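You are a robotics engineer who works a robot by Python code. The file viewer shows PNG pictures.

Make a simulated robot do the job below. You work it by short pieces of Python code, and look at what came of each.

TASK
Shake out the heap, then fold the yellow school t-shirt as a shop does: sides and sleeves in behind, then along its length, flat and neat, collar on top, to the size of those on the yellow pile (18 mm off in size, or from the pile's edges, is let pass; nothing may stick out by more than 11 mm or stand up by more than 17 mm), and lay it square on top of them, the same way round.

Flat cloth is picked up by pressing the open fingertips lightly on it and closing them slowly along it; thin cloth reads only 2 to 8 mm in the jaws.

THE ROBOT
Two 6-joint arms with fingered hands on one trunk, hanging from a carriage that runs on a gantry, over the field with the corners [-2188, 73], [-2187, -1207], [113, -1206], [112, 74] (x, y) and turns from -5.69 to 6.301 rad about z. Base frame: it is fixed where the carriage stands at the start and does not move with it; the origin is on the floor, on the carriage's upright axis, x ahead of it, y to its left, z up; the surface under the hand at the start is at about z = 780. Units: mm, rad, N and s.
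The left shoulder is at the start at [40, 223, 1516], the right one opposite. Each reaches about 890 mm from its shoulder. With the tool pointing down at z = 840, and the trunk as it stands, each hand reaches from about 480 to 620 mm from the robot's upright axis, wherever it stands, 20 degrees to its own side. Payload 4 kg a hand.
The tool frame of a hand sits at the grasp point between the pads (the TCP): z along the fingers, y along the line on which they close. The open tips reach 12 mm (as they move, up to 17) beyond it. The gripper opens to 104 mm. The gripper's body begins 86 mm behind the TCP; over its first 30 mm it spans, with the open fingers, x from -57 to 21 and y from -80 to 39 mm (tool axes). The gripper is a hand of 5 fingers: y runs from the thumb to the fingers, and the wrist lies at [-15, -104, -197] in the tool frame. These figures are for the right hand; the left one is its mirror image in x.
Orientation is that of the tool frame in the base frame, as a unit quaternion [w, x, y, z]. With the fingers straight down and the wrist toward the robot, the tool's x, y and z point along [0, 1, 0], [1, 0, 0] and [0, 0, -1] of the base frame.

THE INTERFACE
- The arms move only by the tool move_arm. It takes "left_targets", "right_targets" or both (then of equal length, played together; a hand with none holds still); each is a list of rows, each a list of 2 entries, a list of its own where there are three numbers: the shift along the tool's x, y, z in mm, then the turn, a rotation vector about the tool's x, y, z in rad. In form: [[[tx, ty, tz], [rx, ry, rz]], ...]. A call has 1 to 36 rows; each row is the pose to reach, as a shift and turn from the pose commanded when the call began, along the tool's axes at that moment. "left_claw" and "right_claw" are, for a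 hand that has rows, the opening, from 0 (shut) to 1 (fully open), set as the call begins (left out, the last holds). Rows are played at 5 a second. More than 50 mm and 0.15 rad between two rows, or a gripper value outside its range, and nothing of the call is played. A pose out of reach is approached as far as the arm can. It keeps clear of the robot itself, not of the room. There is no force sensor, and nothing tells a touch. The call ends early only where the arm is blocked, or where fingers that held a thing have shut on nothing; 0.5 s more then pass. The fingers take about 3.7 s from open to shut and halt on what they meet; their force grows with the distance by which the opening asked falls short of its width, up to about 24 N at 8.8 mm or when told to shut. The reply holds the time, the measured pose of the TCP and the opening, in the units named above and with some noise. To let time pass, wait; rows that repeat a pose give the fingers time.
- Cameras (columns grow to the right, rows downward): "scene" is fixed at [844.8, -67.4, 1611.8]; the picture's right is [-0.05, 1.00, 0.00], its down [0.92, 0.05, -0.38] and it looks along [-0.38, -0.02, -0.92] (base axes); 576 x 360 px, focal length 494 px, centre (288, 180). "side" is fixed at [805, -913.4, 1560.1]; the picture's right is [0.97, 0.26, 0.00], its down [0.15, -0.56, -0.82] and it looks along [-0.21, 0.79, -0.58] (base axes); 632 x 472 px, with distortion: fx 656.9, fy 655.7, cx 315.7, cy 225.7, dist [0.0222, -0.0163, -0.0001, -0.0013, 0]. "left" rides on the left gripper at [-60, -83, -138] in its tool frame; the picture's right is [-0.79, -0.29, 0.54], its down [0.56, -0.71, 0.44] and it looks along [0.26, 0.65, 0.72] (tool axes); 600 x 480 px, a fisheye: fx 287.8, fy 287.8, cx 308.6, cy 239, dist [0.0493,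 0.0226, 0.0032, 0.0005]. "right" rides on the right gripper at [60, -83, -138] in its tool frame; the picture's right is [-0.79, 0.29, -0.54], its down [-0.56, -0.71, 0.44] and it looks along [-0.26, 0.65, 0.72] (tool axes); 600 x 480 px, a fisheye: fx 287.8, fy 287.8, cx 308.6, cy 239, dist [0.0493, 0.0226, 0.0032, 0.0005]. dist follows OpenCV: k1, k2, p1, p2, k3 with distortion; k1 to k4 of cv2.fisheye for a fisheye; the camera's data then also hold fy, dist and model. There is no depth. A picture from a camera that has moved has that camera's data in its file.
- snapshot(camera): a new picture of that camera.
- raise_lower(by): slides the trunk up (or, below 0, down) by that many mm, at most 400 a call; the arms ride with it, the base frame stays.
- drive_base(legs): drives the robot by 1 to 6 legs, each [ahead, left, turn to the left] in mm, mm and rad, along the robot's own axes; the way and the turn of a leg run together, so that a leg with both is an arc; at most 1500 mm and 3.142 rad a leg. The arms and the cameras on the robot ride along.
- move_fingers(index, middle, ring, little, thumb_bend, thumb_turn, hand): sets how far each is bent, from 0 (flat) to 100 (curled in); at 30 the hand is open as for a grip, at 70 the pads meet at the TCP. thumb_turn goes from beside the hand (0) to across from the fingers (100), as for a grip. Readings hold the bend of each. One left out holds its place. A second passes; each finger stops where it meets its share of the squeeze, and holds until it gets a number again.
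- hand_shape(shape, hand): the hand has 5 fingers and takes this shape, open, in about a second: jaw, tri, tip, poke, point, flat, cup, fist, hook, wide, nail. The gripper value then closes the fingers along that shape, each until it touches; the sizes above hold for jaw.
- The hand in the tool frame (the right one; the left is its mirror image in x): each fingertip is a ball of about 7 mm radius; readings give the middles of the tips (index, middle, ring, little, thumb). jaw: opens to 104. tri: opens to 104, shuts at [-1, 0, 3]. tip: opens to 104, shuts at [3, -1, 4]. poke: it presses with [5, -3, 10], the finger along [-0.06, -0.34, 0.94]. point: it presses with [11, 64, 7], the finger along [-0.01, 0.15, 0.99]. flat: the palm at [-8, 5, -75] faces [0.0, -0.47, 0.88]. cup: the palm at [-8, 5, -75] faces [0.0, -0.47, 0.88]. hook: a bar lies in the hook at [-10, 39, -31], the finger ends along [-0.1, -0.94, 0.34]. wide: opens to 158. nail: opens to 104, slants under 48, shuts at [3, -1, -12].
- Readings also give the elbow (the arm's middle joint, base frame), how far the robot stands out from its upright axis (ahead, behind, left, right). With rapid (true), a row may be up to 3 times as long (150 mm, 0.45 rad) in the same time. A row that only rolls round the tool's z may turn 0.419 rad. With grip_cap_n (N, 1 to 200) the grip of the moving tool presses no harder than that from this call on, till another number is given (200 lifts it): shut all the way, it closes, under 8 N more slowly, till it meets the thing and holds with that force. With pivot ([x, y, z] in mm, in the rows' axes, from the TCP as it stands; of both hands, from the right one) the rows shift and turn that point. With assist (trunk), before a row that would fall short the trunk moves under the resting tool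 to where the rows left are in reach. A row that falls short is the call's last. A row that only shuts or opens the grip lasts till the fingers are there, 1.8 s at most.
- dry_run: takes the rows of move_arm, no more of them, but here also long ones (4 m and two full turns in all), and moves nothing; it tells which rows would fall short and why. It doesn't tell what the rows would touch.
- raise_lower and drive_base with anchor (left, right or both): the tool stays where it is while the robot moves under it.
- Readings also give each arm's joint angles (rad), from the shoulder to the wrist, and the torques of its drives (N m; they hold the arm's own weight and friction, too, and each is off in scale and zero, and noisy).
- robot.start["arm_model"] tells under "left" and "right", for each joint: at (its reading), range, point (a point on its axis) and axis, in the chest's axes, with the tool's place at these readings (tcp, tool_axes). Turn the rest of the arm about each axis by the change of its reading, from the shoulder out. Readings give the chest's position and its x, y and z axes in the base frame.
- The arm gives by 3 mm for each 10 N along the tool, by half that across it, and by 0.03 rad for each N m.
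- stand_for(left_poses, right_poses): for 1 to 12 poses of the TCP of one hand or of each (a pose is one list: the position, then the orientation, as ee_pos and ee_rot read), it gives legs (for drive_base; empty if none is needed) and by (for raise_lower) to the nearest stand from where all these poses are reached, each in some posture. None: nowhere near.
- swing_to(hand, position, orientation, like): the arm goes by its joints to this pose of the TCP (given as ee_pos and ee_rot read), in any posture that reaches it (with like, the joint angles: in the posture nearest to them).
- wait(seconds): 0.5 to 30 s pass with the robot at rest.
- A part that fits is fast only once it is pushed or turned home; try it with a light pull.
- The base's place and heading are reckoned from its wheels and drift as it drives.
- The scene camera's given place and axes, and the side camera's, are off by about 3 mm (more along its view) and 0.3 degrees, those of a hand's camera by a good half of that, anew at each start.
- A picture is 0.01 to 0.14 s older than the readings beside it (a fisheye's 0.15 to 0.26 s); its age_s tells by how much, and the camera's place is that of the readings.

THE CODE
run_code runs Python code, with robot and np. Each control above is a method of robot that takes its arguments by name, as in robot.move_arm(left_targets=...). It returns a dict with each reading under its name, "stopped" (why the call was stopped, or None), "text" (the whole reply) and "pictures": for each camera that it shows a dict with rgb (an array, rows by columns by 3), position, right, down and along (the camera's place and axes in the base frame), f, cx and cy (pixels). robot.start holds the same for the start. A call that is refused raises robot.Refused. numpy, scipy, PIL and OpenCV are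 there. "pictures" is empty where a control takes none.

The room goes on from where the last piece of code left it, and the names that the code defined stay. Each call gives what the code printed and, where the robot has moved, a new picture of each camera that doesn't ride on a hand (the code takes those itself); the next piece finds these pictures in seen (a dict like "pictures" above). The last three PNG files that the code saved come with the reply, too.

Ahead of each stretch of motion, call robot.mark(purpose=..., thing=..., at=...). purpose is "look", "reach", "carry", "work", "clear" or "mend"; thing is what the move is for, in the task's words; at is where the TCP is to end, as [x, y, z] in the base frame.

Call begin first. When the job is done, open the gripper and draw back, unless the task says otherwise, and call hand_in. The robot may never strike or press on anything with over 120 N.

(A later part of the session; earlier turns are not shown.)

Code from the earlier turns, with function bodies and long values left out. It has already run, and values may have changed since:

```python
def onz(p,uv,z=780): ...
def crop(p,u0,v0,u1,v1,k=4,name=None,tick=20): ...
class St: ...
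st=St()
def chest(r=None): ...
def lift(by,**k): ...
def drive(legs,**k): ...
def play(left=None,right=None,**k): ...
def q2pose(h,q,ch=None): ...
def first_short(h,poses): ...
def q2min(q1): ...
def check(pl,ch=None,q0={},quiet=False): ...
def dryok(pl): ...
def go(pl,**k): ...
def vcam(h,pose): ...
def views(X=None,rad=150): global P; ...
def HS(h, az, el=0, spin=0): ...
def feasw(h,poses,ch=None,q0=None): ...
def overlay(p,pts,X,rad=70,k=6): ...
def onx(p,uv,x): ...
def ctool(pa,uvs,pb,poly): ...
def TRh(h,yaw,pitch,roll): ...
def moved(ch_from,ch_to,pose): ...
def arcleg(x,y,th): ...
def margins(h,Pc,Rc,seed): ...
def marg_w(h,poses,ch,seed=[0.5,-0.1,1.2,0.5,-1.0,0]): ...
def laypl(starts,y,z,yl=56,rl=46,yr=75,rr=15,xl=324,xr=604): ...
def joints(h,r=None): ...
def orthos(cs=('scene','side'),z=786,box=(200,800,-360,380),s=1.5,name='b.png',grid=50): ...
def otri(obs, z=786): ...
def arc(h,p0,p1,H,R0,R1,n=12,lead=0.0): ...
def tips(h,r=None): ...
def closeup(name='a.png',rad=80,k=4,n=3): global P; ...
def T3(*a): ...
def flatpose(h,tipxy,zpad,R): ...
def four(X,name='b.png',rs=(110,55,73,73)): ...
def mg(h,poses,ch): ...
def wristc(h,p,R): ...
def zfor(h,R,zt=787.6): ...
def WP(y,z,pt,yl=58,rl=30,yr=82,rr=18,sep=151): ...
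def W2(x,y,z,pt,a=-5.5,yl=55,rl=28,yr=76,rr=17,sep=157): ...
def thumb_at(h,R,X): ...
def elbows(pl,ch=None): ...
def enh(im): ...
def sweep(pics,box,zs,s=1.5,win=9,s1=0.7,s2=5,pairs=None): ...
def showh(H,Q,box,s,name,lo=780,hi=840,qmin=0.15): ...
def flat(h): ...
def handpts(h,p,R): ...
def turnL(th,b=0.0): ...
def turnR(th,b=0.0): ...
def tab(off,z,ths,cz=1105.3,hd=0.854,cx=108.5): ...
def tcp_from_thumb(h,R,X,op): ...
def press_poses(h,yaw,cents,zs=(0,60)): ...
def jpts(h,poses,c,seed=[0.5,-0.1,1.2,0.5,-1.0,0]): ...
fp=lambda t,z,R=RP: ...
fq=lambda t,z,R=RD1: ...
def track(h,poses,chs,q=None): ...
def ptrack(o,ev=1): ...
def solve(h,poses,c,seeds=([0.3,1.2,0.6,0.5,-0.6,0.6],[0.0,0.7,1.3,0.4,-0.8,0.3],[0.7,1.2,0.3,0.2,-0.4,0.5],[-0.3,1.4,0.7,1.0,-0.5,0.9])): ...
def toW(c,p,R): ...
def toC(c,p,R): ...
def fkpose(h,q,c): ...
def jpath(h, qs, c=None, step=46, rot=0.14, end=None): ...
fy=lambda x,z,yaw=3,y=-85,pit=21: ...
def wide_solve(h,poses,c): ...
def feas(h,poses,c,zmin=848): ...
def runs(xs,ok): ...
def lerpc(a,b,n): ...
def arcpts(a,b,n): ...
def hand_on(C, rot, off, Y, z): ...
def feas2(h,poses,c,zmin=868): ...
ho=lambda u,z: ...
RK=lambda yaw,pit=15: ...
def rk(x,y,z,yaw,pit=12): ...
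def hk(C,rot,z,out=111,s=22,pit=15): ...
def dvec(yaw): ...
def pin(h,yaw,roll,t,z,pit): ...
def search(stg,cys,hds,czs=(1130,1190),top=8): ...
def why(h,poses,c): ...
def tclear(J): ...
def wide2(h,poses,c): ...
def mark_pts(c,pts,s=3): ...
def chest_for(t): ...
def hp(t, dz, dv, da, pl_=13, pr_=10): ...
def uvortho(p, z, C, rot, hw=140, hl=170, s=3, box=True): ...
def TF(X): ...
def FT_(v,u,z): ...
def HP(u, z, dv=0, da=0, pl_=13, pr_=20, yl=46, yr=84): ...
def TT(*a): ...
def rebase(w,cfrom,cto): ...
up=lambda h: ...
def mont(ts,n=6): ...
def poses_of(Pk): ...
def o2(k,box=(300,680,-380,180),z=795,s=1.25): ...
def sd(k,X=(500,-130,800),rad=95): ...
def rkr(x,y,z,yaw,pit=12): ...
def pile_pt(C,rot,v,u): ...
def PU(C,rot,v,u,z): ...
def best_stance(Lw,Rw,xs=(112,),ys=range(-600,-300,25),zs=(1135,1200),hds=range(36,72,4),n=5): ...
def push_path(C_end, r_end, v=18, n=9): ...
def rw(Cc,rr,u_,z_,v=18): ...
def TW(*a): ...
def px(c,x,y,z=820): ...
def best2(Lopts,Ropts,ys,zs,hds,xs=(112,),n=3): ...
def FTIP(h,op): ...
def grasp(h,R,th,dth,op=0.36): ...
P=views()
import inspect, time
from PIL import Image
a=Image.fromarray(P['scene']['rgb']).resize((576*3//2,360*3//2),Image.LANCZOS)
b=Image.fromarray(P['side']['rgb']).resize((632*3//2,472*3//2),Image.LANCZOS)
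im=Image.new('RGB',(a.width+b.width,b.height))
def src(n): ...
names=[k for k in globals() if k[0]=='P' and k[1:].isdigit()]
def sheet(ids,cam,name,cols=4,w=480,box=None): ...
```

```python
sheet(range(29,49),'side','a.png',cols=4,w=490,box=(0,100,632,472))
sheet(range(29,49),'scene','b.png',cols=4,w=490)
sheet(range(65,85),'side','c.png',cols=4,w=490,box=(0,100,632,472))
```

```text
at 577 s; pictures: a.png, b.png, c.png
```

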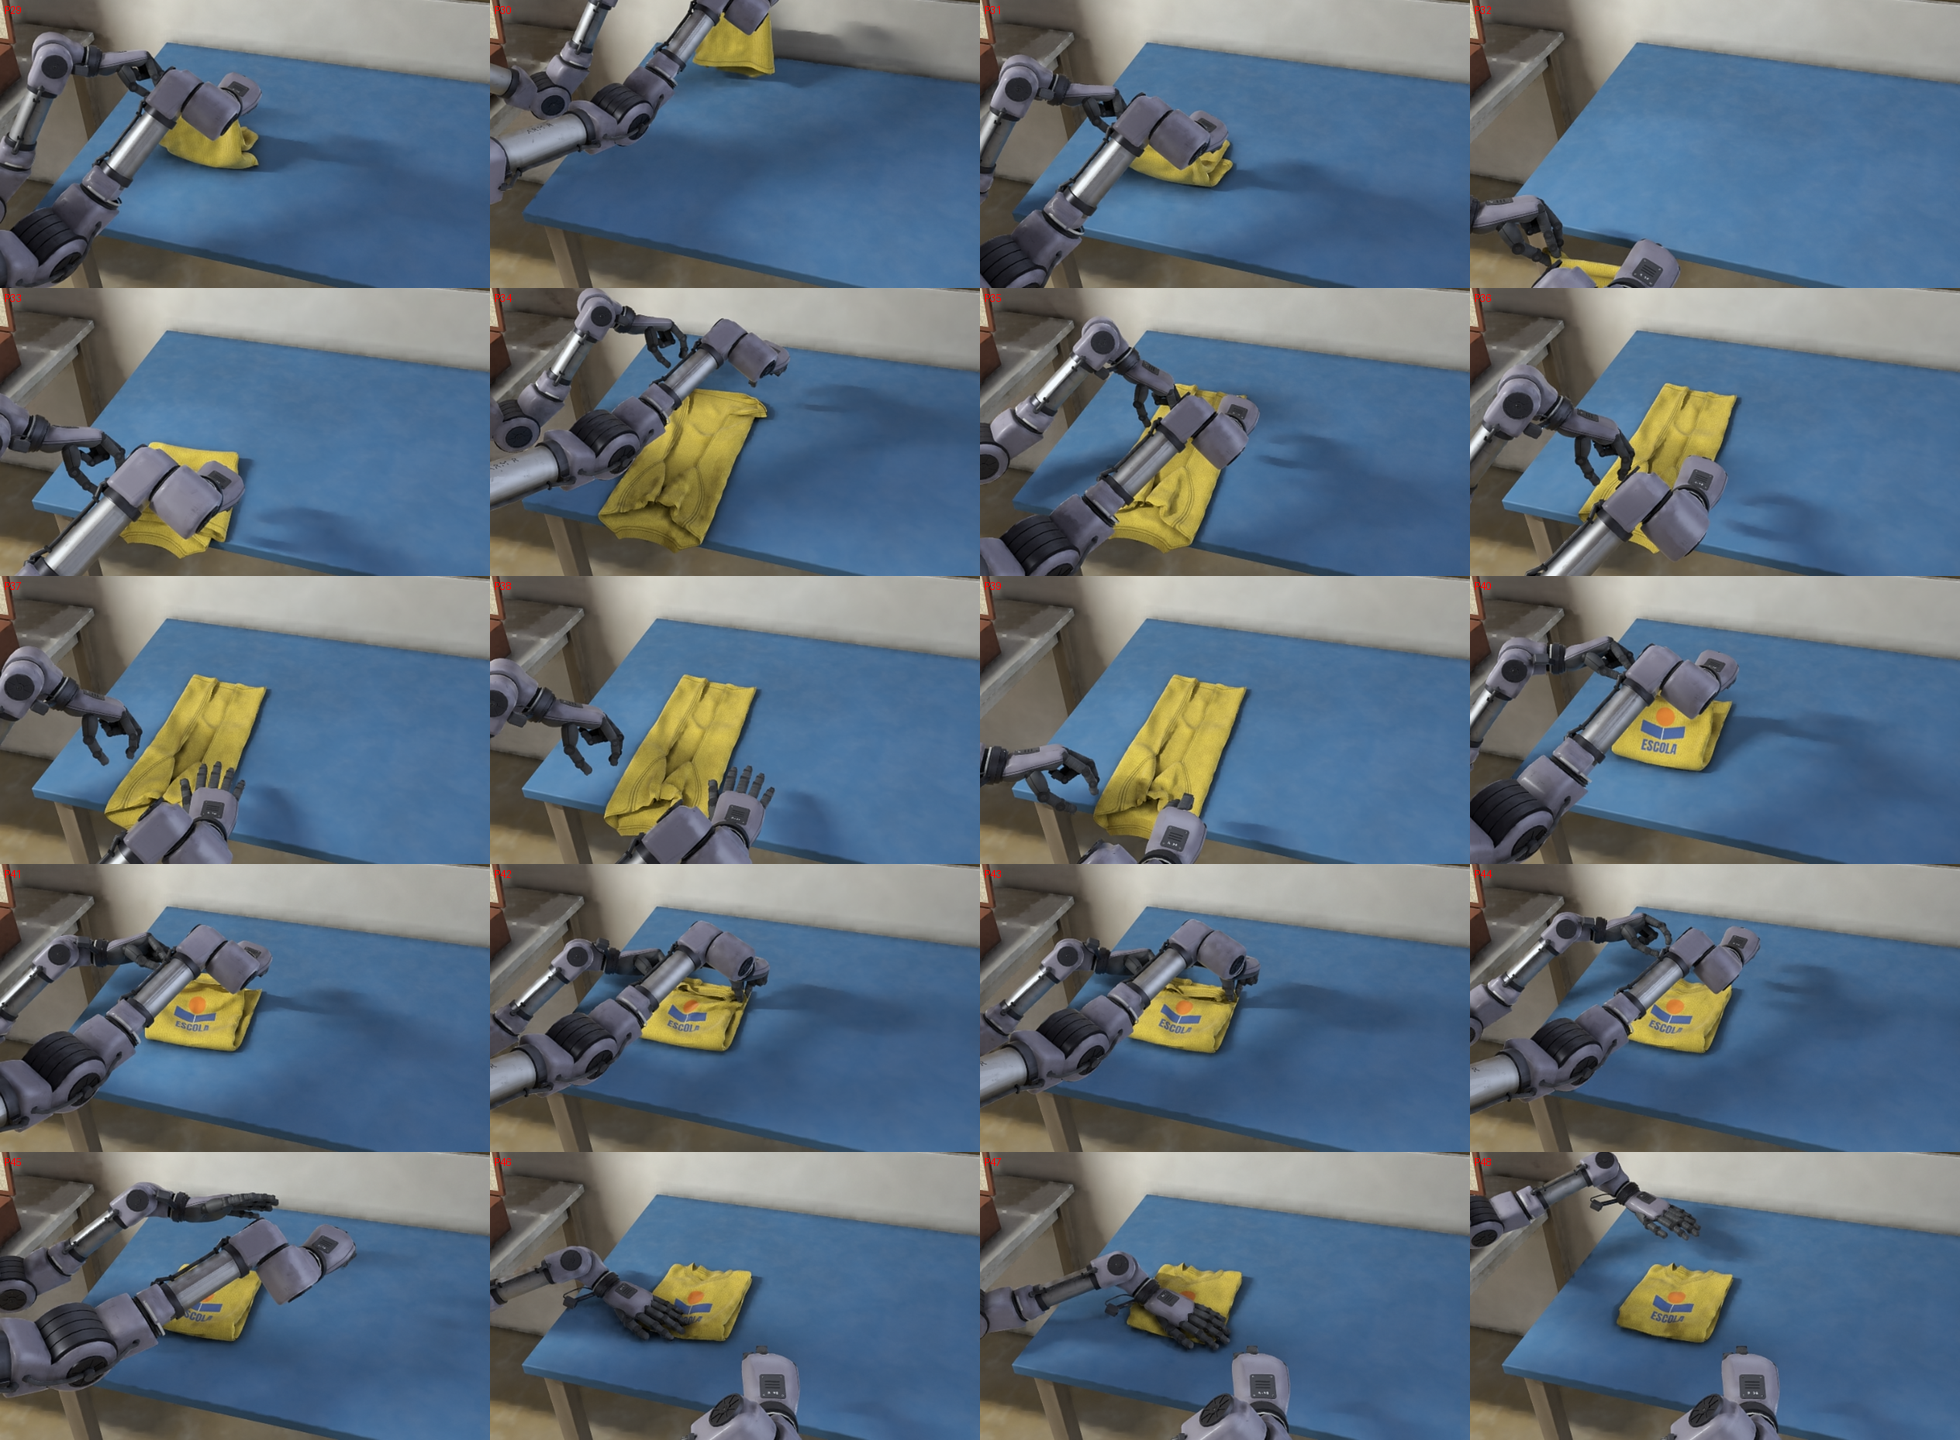

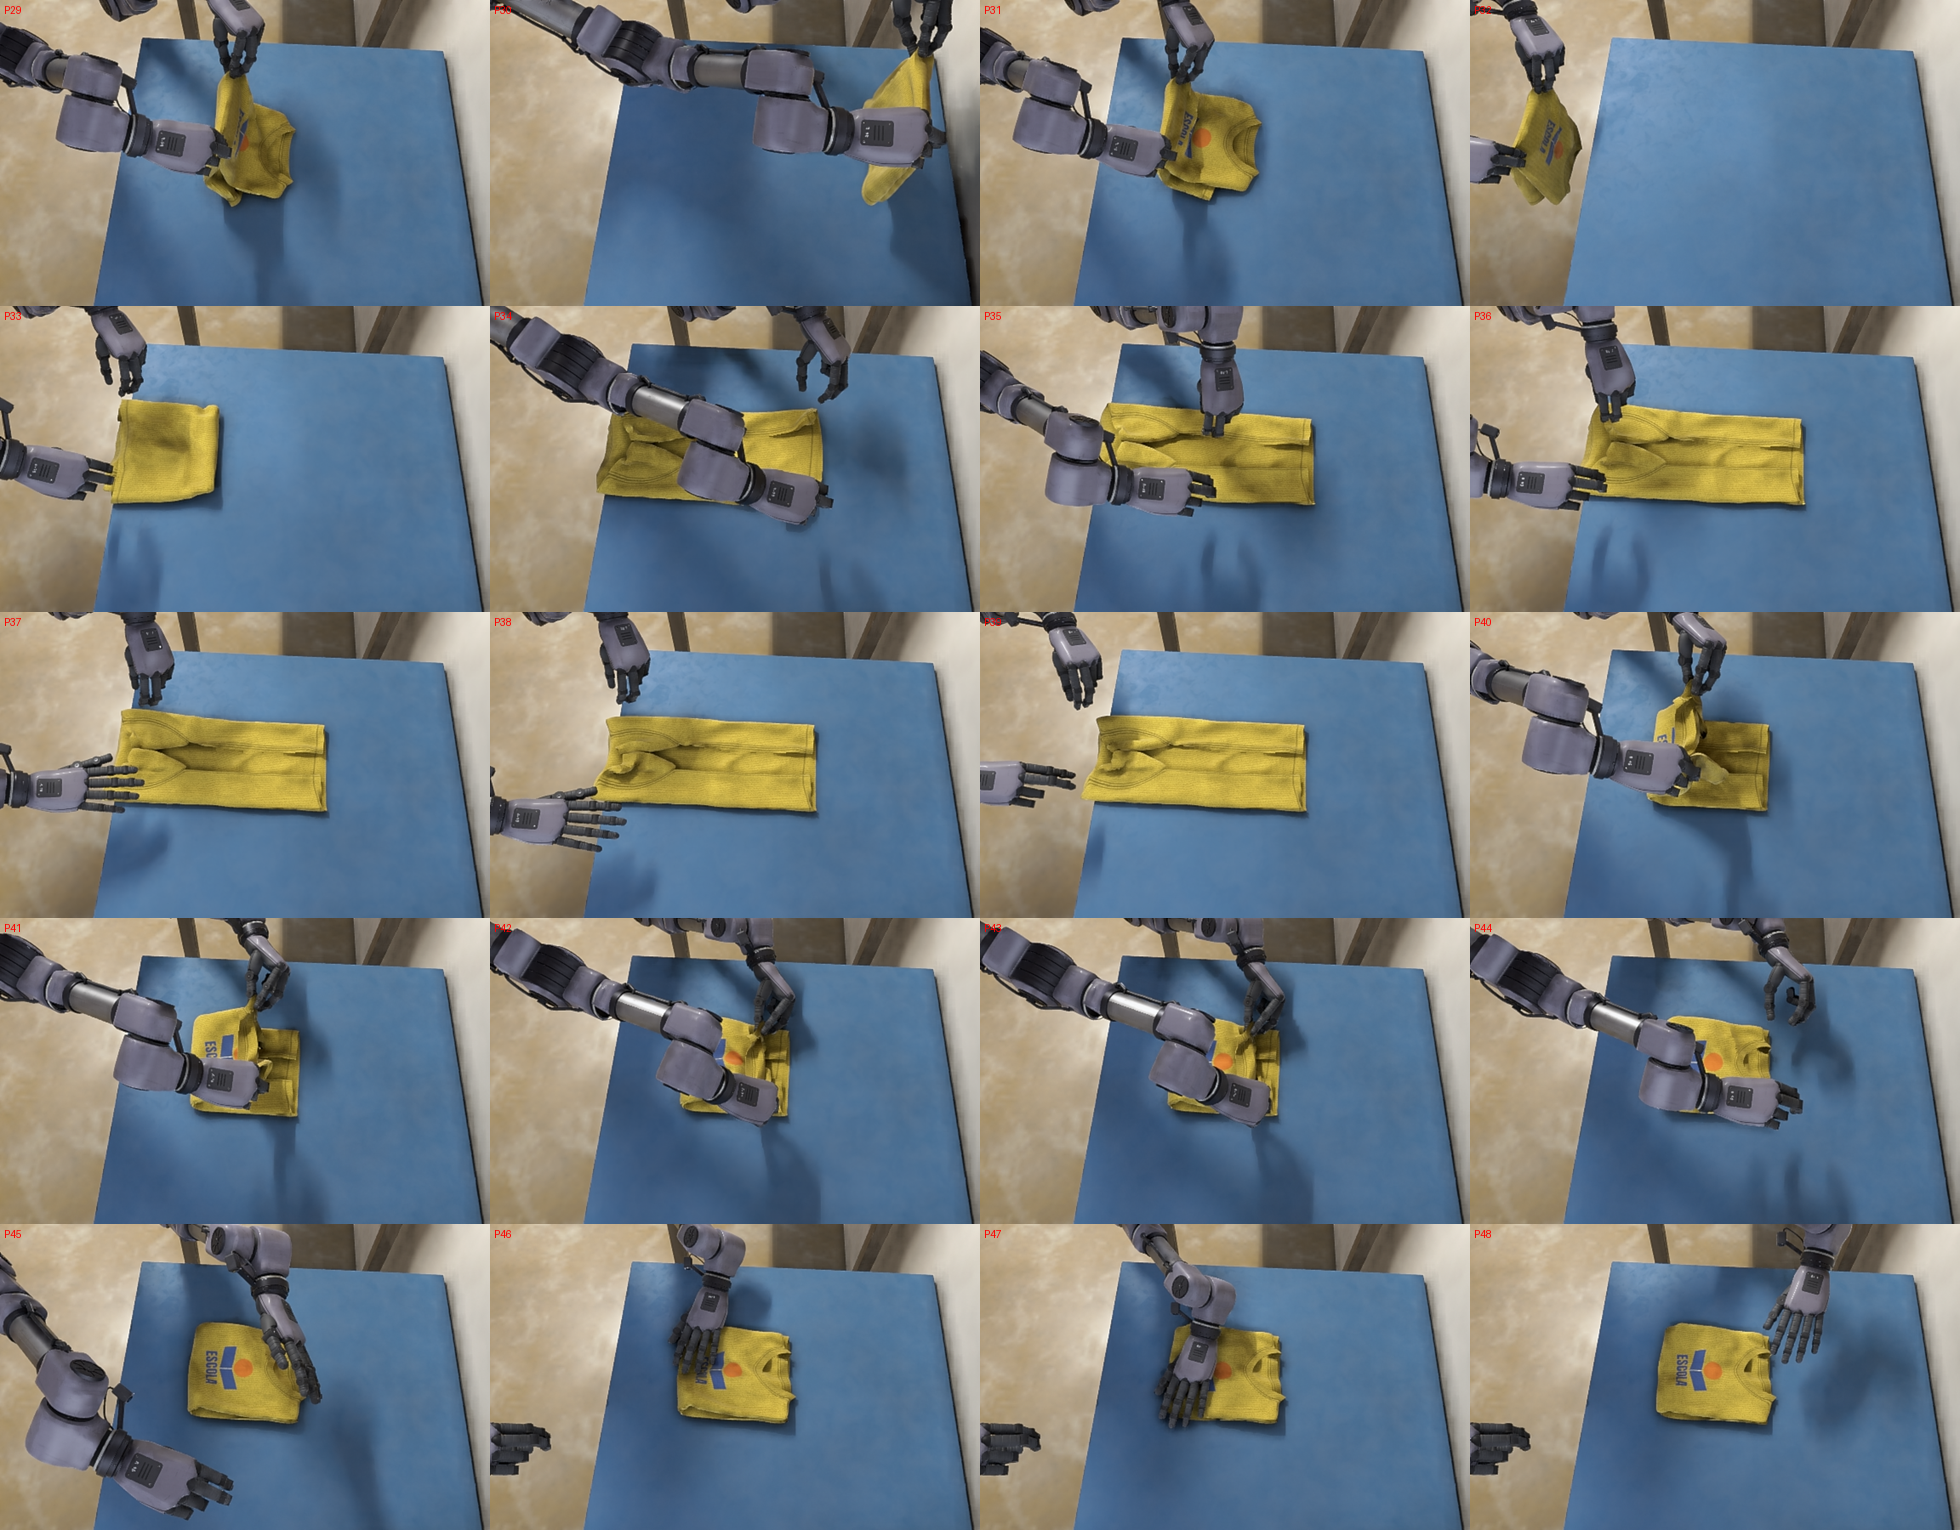

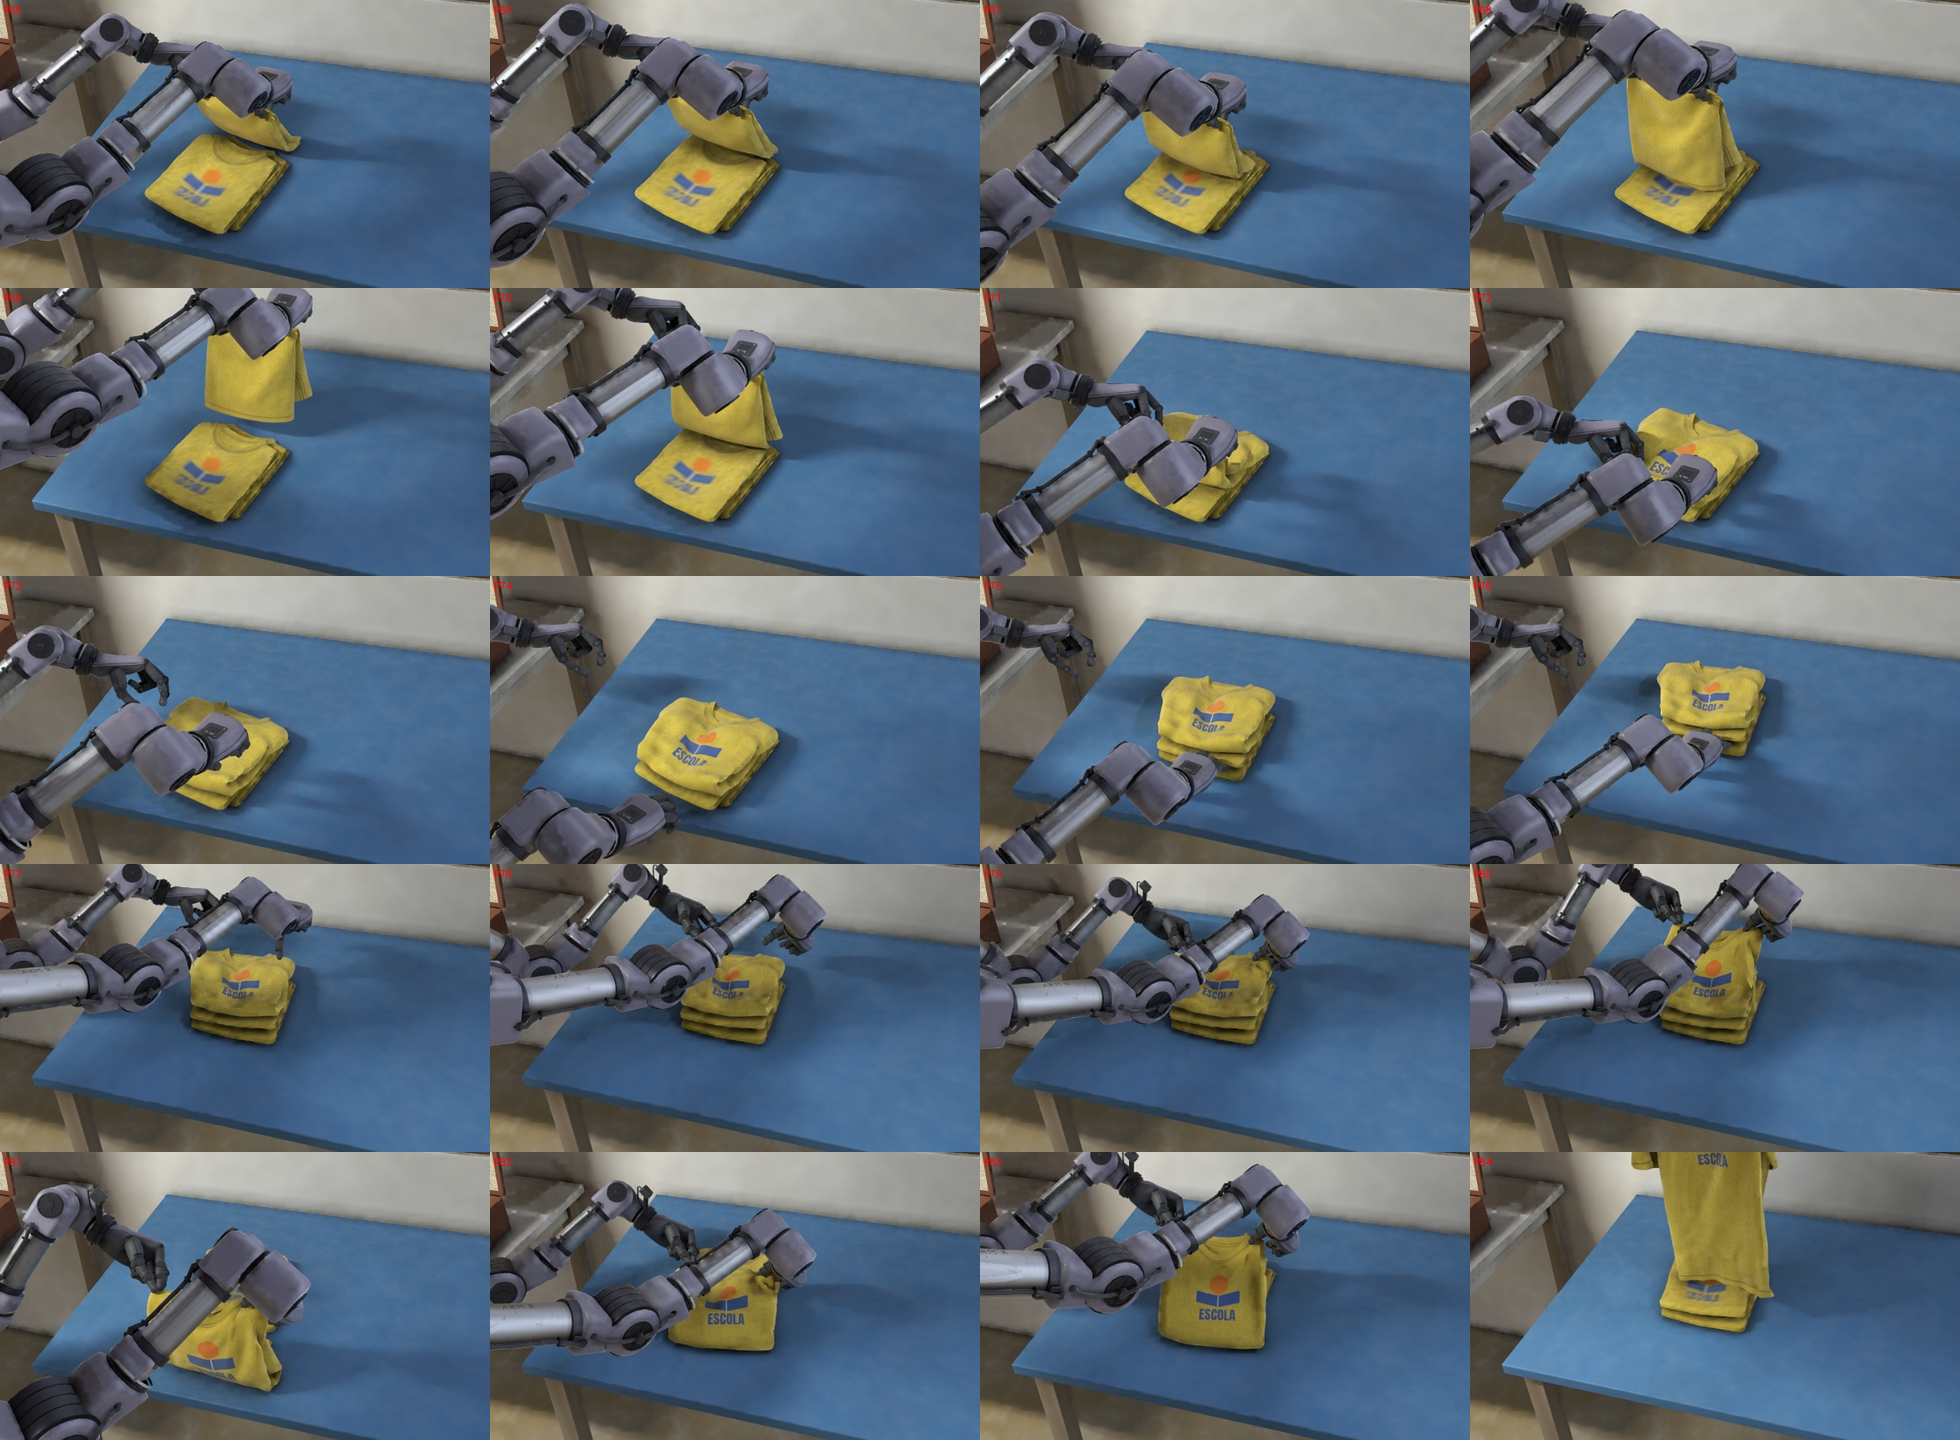

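```python
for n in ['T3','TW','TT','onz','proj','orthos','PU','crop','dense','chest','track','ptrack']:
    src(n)
crop(P['side'],230,190,430,350,k=6,name='a.png')
crop(P['scene'],220,120,430,320,k=5,name='b.png')
```

```text
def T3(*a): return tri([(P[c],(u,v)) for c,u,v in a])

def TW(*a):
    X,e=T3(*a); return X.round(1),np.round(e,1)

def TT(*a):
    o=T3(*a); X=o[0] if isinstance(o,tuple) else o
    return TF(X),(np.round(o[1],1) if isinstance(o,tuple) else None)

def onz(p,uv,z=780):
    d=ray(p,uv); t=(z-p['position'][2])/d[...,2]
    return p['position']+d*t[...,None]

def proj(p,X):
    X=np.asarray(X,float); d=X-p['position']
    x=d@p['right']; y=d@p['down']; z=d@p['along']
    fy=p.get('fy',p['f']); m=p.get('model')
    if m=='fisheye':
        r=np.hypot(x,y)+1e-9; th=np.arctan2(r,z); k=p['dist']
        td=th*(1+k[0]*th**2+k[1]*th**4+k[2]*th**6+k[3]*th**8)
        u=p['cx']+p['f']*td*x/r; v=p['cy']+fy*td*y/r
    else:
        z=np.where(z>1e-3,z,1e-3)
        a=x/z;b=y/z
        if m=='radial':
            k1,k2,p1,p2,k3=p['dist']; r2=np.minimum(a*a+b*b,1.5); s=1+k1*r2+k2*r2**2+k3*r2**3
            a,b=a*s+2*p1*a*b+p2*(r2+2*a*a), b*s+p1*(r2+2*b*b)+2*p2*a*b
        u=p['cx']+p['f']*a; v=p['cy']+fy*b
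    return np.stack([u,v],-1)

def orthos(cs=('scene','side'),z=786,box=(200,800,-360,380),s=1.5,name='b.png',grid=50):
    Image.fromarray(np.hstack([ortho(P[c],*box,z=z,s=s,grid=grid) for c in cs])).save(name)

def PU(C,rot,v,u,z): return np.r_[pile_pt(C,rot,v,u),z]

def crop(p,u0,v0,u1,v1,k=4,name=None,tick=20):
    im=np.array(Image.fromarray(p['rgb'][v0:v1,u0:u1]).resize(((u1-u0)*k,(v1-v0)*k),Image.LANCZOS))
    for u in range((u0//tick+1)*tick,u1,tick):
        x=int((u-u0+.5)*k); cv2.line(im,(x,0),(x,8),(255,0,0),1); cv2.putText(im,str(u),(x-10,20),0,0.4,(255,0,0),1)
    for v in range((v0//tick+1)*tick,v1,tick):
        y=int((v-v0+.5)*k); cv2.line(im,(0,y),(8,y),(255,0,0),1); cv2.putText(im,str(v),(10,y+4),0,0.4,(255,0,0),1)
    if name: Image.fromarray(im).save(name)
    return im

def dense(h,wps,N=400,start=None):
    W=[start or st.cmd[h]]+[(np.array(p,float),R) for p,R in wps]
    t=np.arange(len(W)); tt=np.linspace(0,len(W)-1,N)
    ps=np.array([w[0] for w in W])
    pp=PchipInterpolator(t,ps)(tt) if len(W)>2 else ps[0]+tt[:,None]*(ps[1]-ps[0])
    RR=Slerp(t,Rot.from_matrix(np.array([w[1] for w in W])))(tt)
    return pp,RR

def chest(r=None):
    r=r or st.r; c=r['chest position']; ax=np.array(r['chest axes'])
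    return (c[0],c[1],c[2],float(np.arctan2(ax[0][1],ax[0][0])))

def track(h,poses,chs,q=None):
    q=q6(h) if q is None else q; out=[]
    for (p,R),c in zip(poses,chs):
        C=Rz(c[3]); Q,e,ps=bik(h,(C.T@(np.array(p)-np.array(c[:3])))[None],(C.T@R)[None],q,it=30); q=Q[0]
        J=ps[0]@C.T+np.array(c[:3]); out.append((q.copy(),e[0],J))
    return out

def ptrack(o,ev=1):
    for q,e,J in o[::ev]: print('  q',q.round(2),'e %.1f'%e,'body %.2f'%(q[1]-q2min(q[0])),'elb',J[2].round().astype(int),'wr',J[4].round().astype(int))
at 577 s; pictures: a.png, b.png
```

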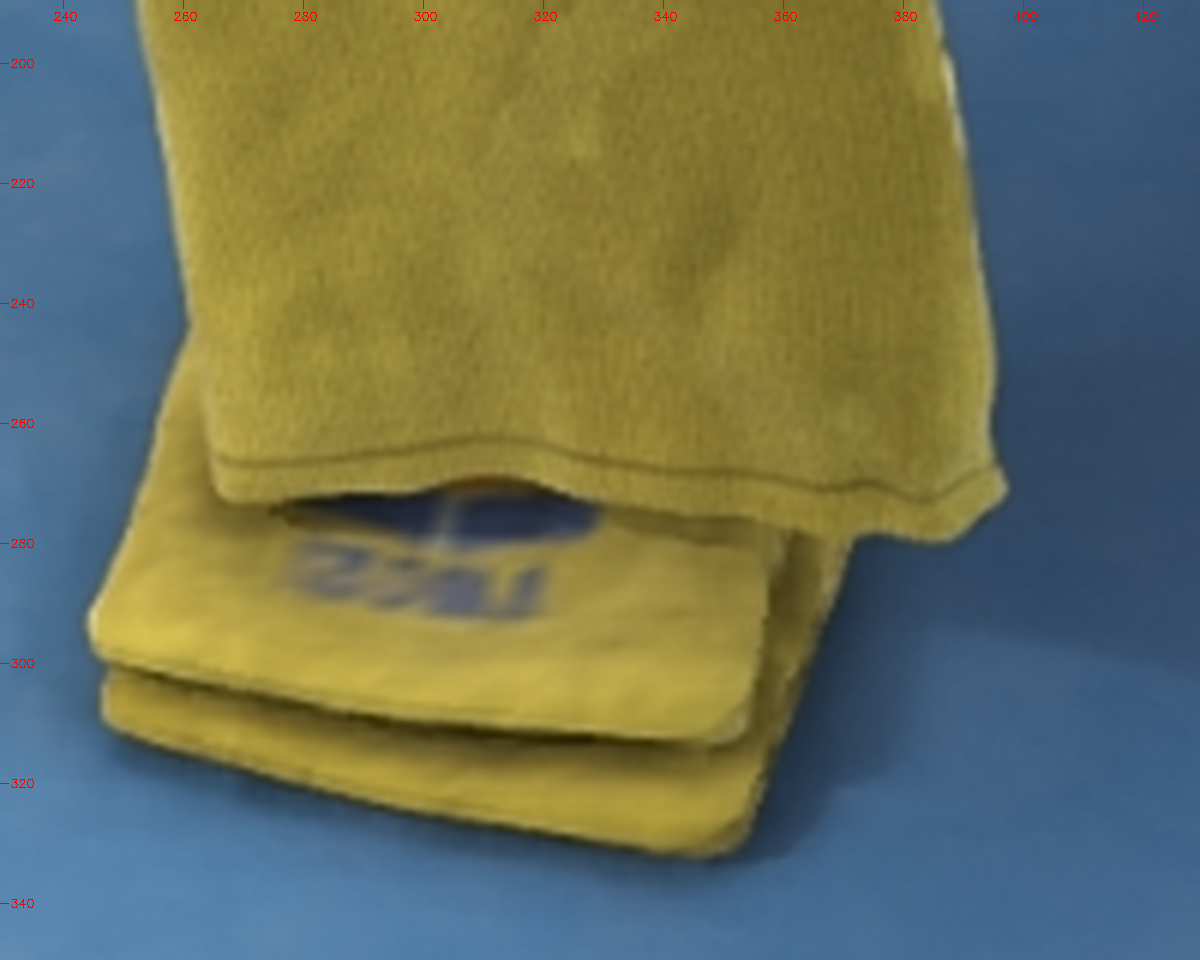

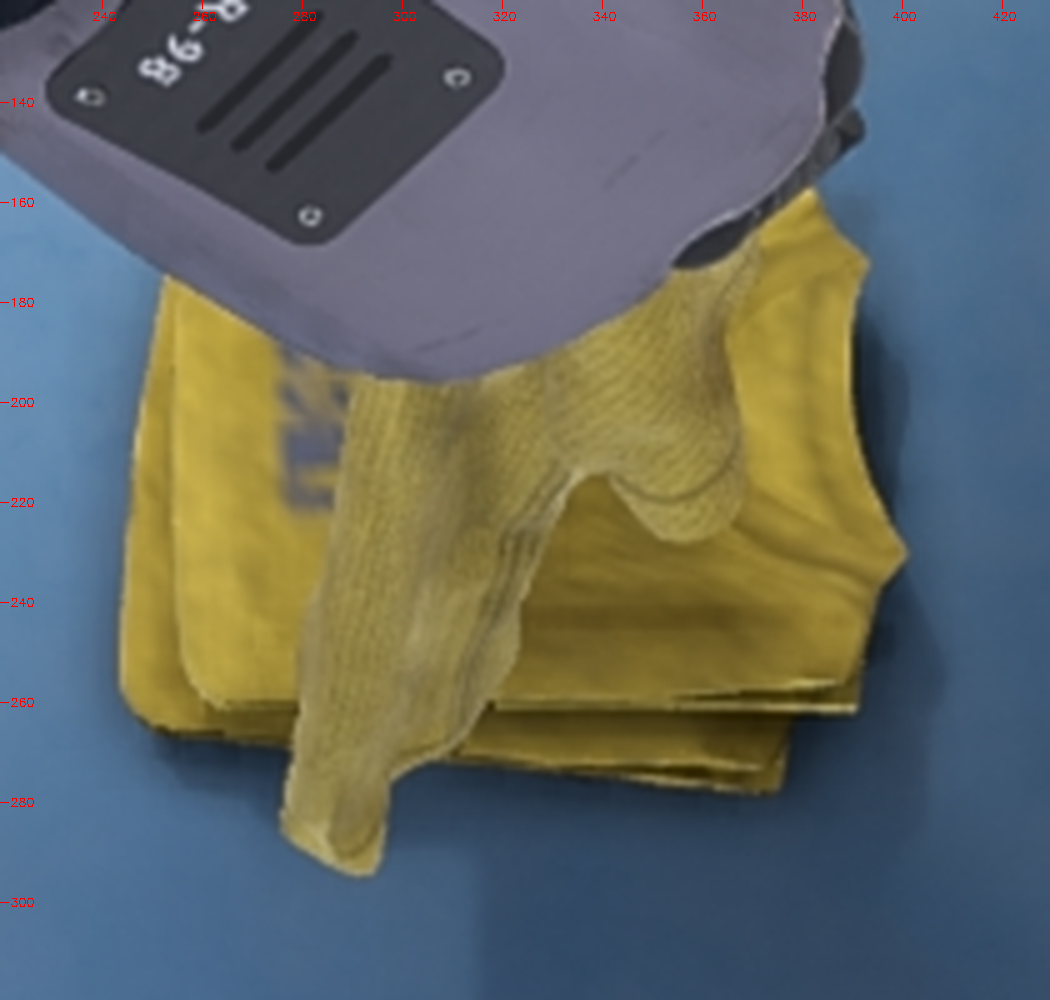

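```python
print(TW(('side',397,271),('scene',293,294)))
for uv in [(266,273),(290,272),(312,269),(340,276),(386,280)]:
    print(uv,[onz(P['side'],np.array(uv),z).round() for z in (835,850)])
print('pile T corners',[onz(P['scene'],np.array(uv),816).round() for uv in [(257,258),(391,261),(400,230),(393,172)]])
print('side',[onz(P['side'],np.array(uv),812).round() for uv in [(245,296),(354,310)]])
print('B',[onz(P['scene'],np.array(uv),792).round() for uv in [(245,262),(375,278)]])
# range along the diagonal with orientation freedom
import itertools
def rng(h,c,x,opts,ys,zs):
    out={}
    for o in opts:
        R=TRh(h,*o); poses=[((x,y,z),R) for y,z in zip(ys,zs)]
        m=feas2(h,poses,c)[0]; out[o]=m
    return out
ys=np.arange(100,-361,-40); zs=1275-(100-ys)*1.0
print(ys);print(zs)
for c in [(105,-450,1500,np.radians(48)),(105,-550,1350,np.radians(48)),(105,-650,1250,np.radians(48)),(100,-732,1170,np.radians(48))]:
    print(c)
    for h,x,opts in (('left',470,[(52,-22,65),(46,-20,60),(46,0,60),(60,10,50)]),('right',640,[(50,-18,43),(55,-5,30),(65,10,25),(75,20,20)])):
        for o,m in rng(h,c,x,opts,ys,zs).items(): print(' ',h,o,''.join('#' if k>0.05 else ('+' if k>0 else '.') for k in m))
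```

```text
(array([720.7, -66.2, 872.9]), array([0.5, 0.5]))
(266, 273) [array([497., -83., 835.]), array([ 503., -100.,  850.])]
(290, 272) [array([536., -69., 835.]), array([542., -87., 850.])]
(312, 269) [array([571., -52., 835.]), array([576., -70., 850.])]
(340, 276) [array([623., -58., 835.]), array([626., -76., 850.])]
(386, 280) [array([701., -48., 835.]), array([703., -66., 850.])]
pile T corners [array([ 657., -128.,  816.]), array([651.,  91., 816.]), array([597., 108., 816.]), array([492.,  99., 816.])]
side [array([ 472., -124.,  812.]), array([ 659., -111.,  812.])]
B [array([ 659., -149.,  792.]), array([675.,  69., 792.])]
[ 100   60   20  -20  -60 -100 -140 -180 -220 -260 -300 -340]
[1275. 1235. 1195. 1155. 1115. 1075. 1035.  995.  955.  915.  875.  835.]
(105, -450, 1500, np.float64(0.8377580409572782))
  left (52, -22, 65) ###.........
  left (46, -20, 60) ###+........
  left (46, 0, 60) ###.........
  left (60, 10, 50) #...........
  right (50, -18, 43) .###########
  right (55, -5, 30) ############
  right (65, 10, 25) ############
  right (75, 20, 20) ############
(105, -550, 1350, np.float64(0.8377580409572782))
  left (52, -22, 65) ######......
  left (46, -20, 60) ######......
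  left (46, 0, 60) ######......
  left (60, 10, 50) ####........
  right (50, -18, 43) ...#########
  right (55, -5, 30) ...#########
  right (65, 10, 25) ..##########
  right (75, 20, 20) ..##########
(105, -650, 1250, np.float64(0.8377580409572782))
  left (52, -22, 65) ..######....
  left (46, -20, 60) ..######+...
  left (46, 0, 60) .#######....
  left (60, 10, 50) ######......
  right (50, -18, 43) ......######
  right (55, -5, 30) .....#######
  right (65, 10, 25) .....#######
  right (75, 20, 20) ....########
(100, -732, 1170, np.float64(0.8377580409572782))
  left (52, -22, 65) ....######..
  left (46, -20, 60) ....######+.
  left (46, 0, 60) ...#######..
  left (60, 10, 50) ..######....
  right (50, -18, 43) ........####
  right (55, -5, 30) .......#####
  right (65, 10, 25) .......#####
  right (75, 20, 20) ......######
at 577 s; pictures: none, as the robot has not moved
```

```python
robot.mark(purpose='carry',thing='yellow school t-shirt',at=[458,168,1272])
c=chest()
drive([arcleg(c[0]-11,c[1]+197,c[3])])
lift(-26)
views(); P85=P
def fixed(name='b.png',k=1.5):
    a=Image.fromarray(P['scene']['rgb']).resize((int(576*k),int(360*k)),Image.LANCZOS)
    b=Image.fromarray(P['side']['rgb']).resize((int(632*k),int(472*k)),Image.LANCZOS)
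    im=Image.new('RGB',(a.width+b.width,b.height)); im.paste(a,(0,0)); im.paste(b,(a.width,0)); im.save(name)
crop(P['side'],220,60,460,340,k=4,name='b.png')
```

```text
t 578.9 stopped None chest [  97.4   -314.2   1614.8      0.872]
  left [ 456.5  168.5 1301.5] err [0. 0. 0.] rot err 0.000 w 0.0 q [ 0.45 -0.14  0.    1.62  0.66 -1.43  0.8 ] elb [102.0, -35.0, 1322.0]
  right [ 625.8  174.1 1296.4] err [0. 0. 0.] rot err 0.000 w 0.0 q [ 0.96 -0.07  0.    0.86  0.53 -1.35  0.41] elb [468.0, -183.0, 1442.0]
t 579.8 stopped None chest [  97.4   -313.7   1589.5      0.872]
  left [ 456.6  169.  1276.1] err [0. 0. 0.] rot err 0.000 w 0.0 q [ 0.45 -0.14  0.    1.62  0.66 -1.43  0.8 ] elb [102.0, -35.0, 1296.0]
  right [ 625.8  174.6 1271. ] err [0. 0. 0.] rot err 0.000 w 0.0 q [ 0.96 -0.07  0.    0.86  0.53 -1.35  0.41] elb [467.0, -183.1, 1417.0]
at 580 s; pictures: scene, side, a.png, b.png
```

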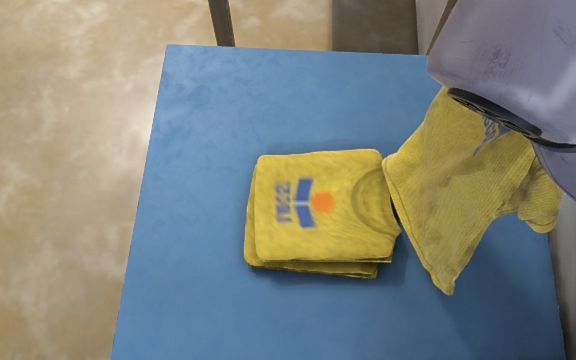

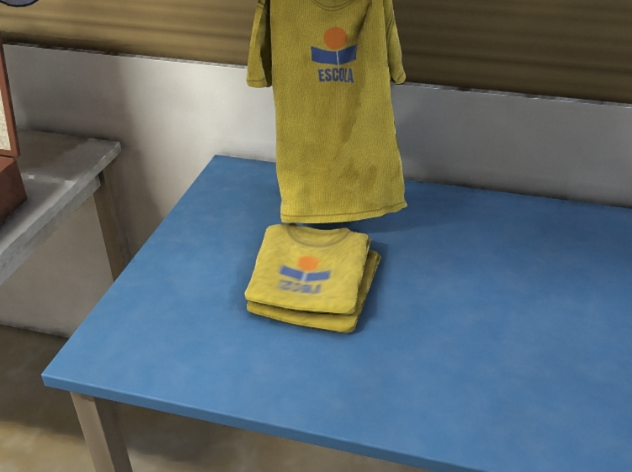

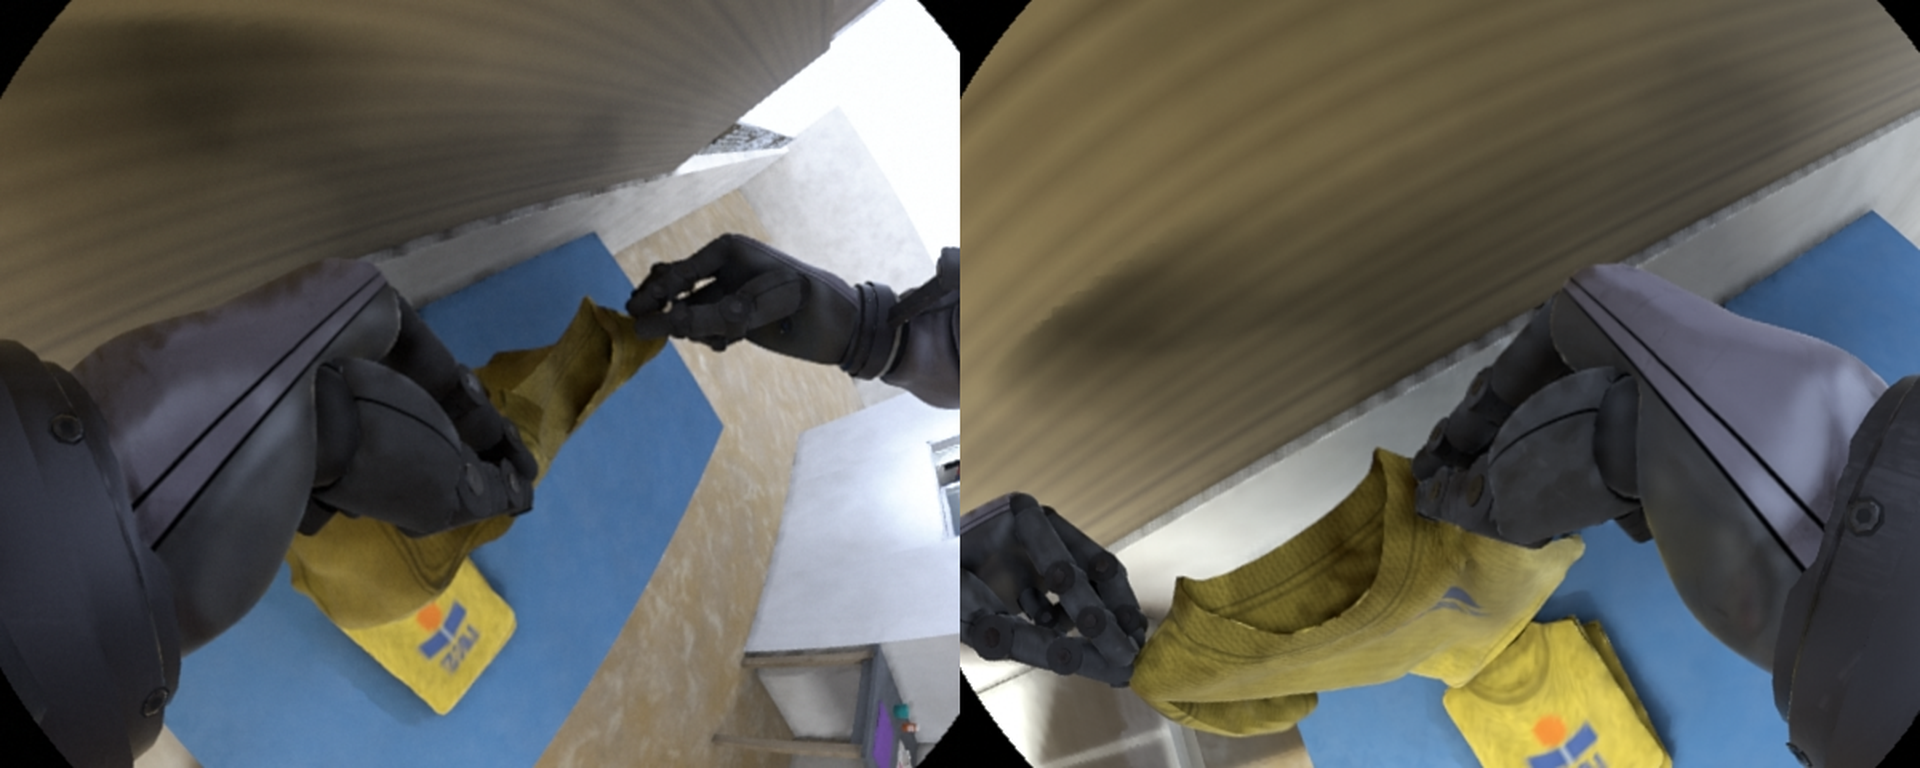

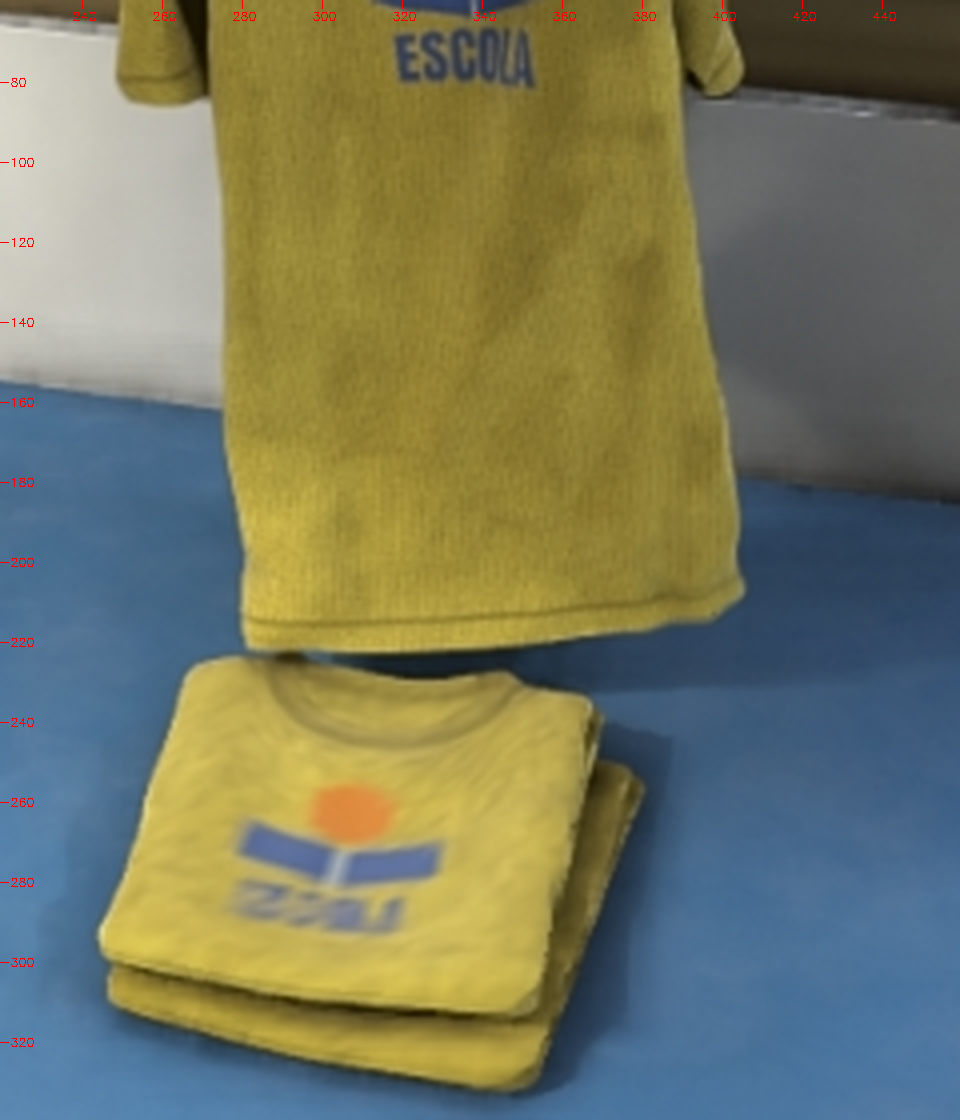

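```python
views(); P85=P
orthos(z=818,box=(400,760,-200,200),s=2.6,name='b.png',grid=50)
im=np.hstack([crop(P['scene'],360,80,520,310,k=4),crop(P['side'],260,130,420,360,k=4)]); Image.fromarray(im).save('a.png')
print(TW(('side',405,208),('scene',451,295)),TW(('side',281,221),('scene',383,160)))
```

```text
(array([702.1, 178.5, 836.1]), array([2.2, 2.2])) (array([474.8,  79.6, 830.8]), array([1.5, 1.5]))
at 583 s; pictures: b.png, a.png
```

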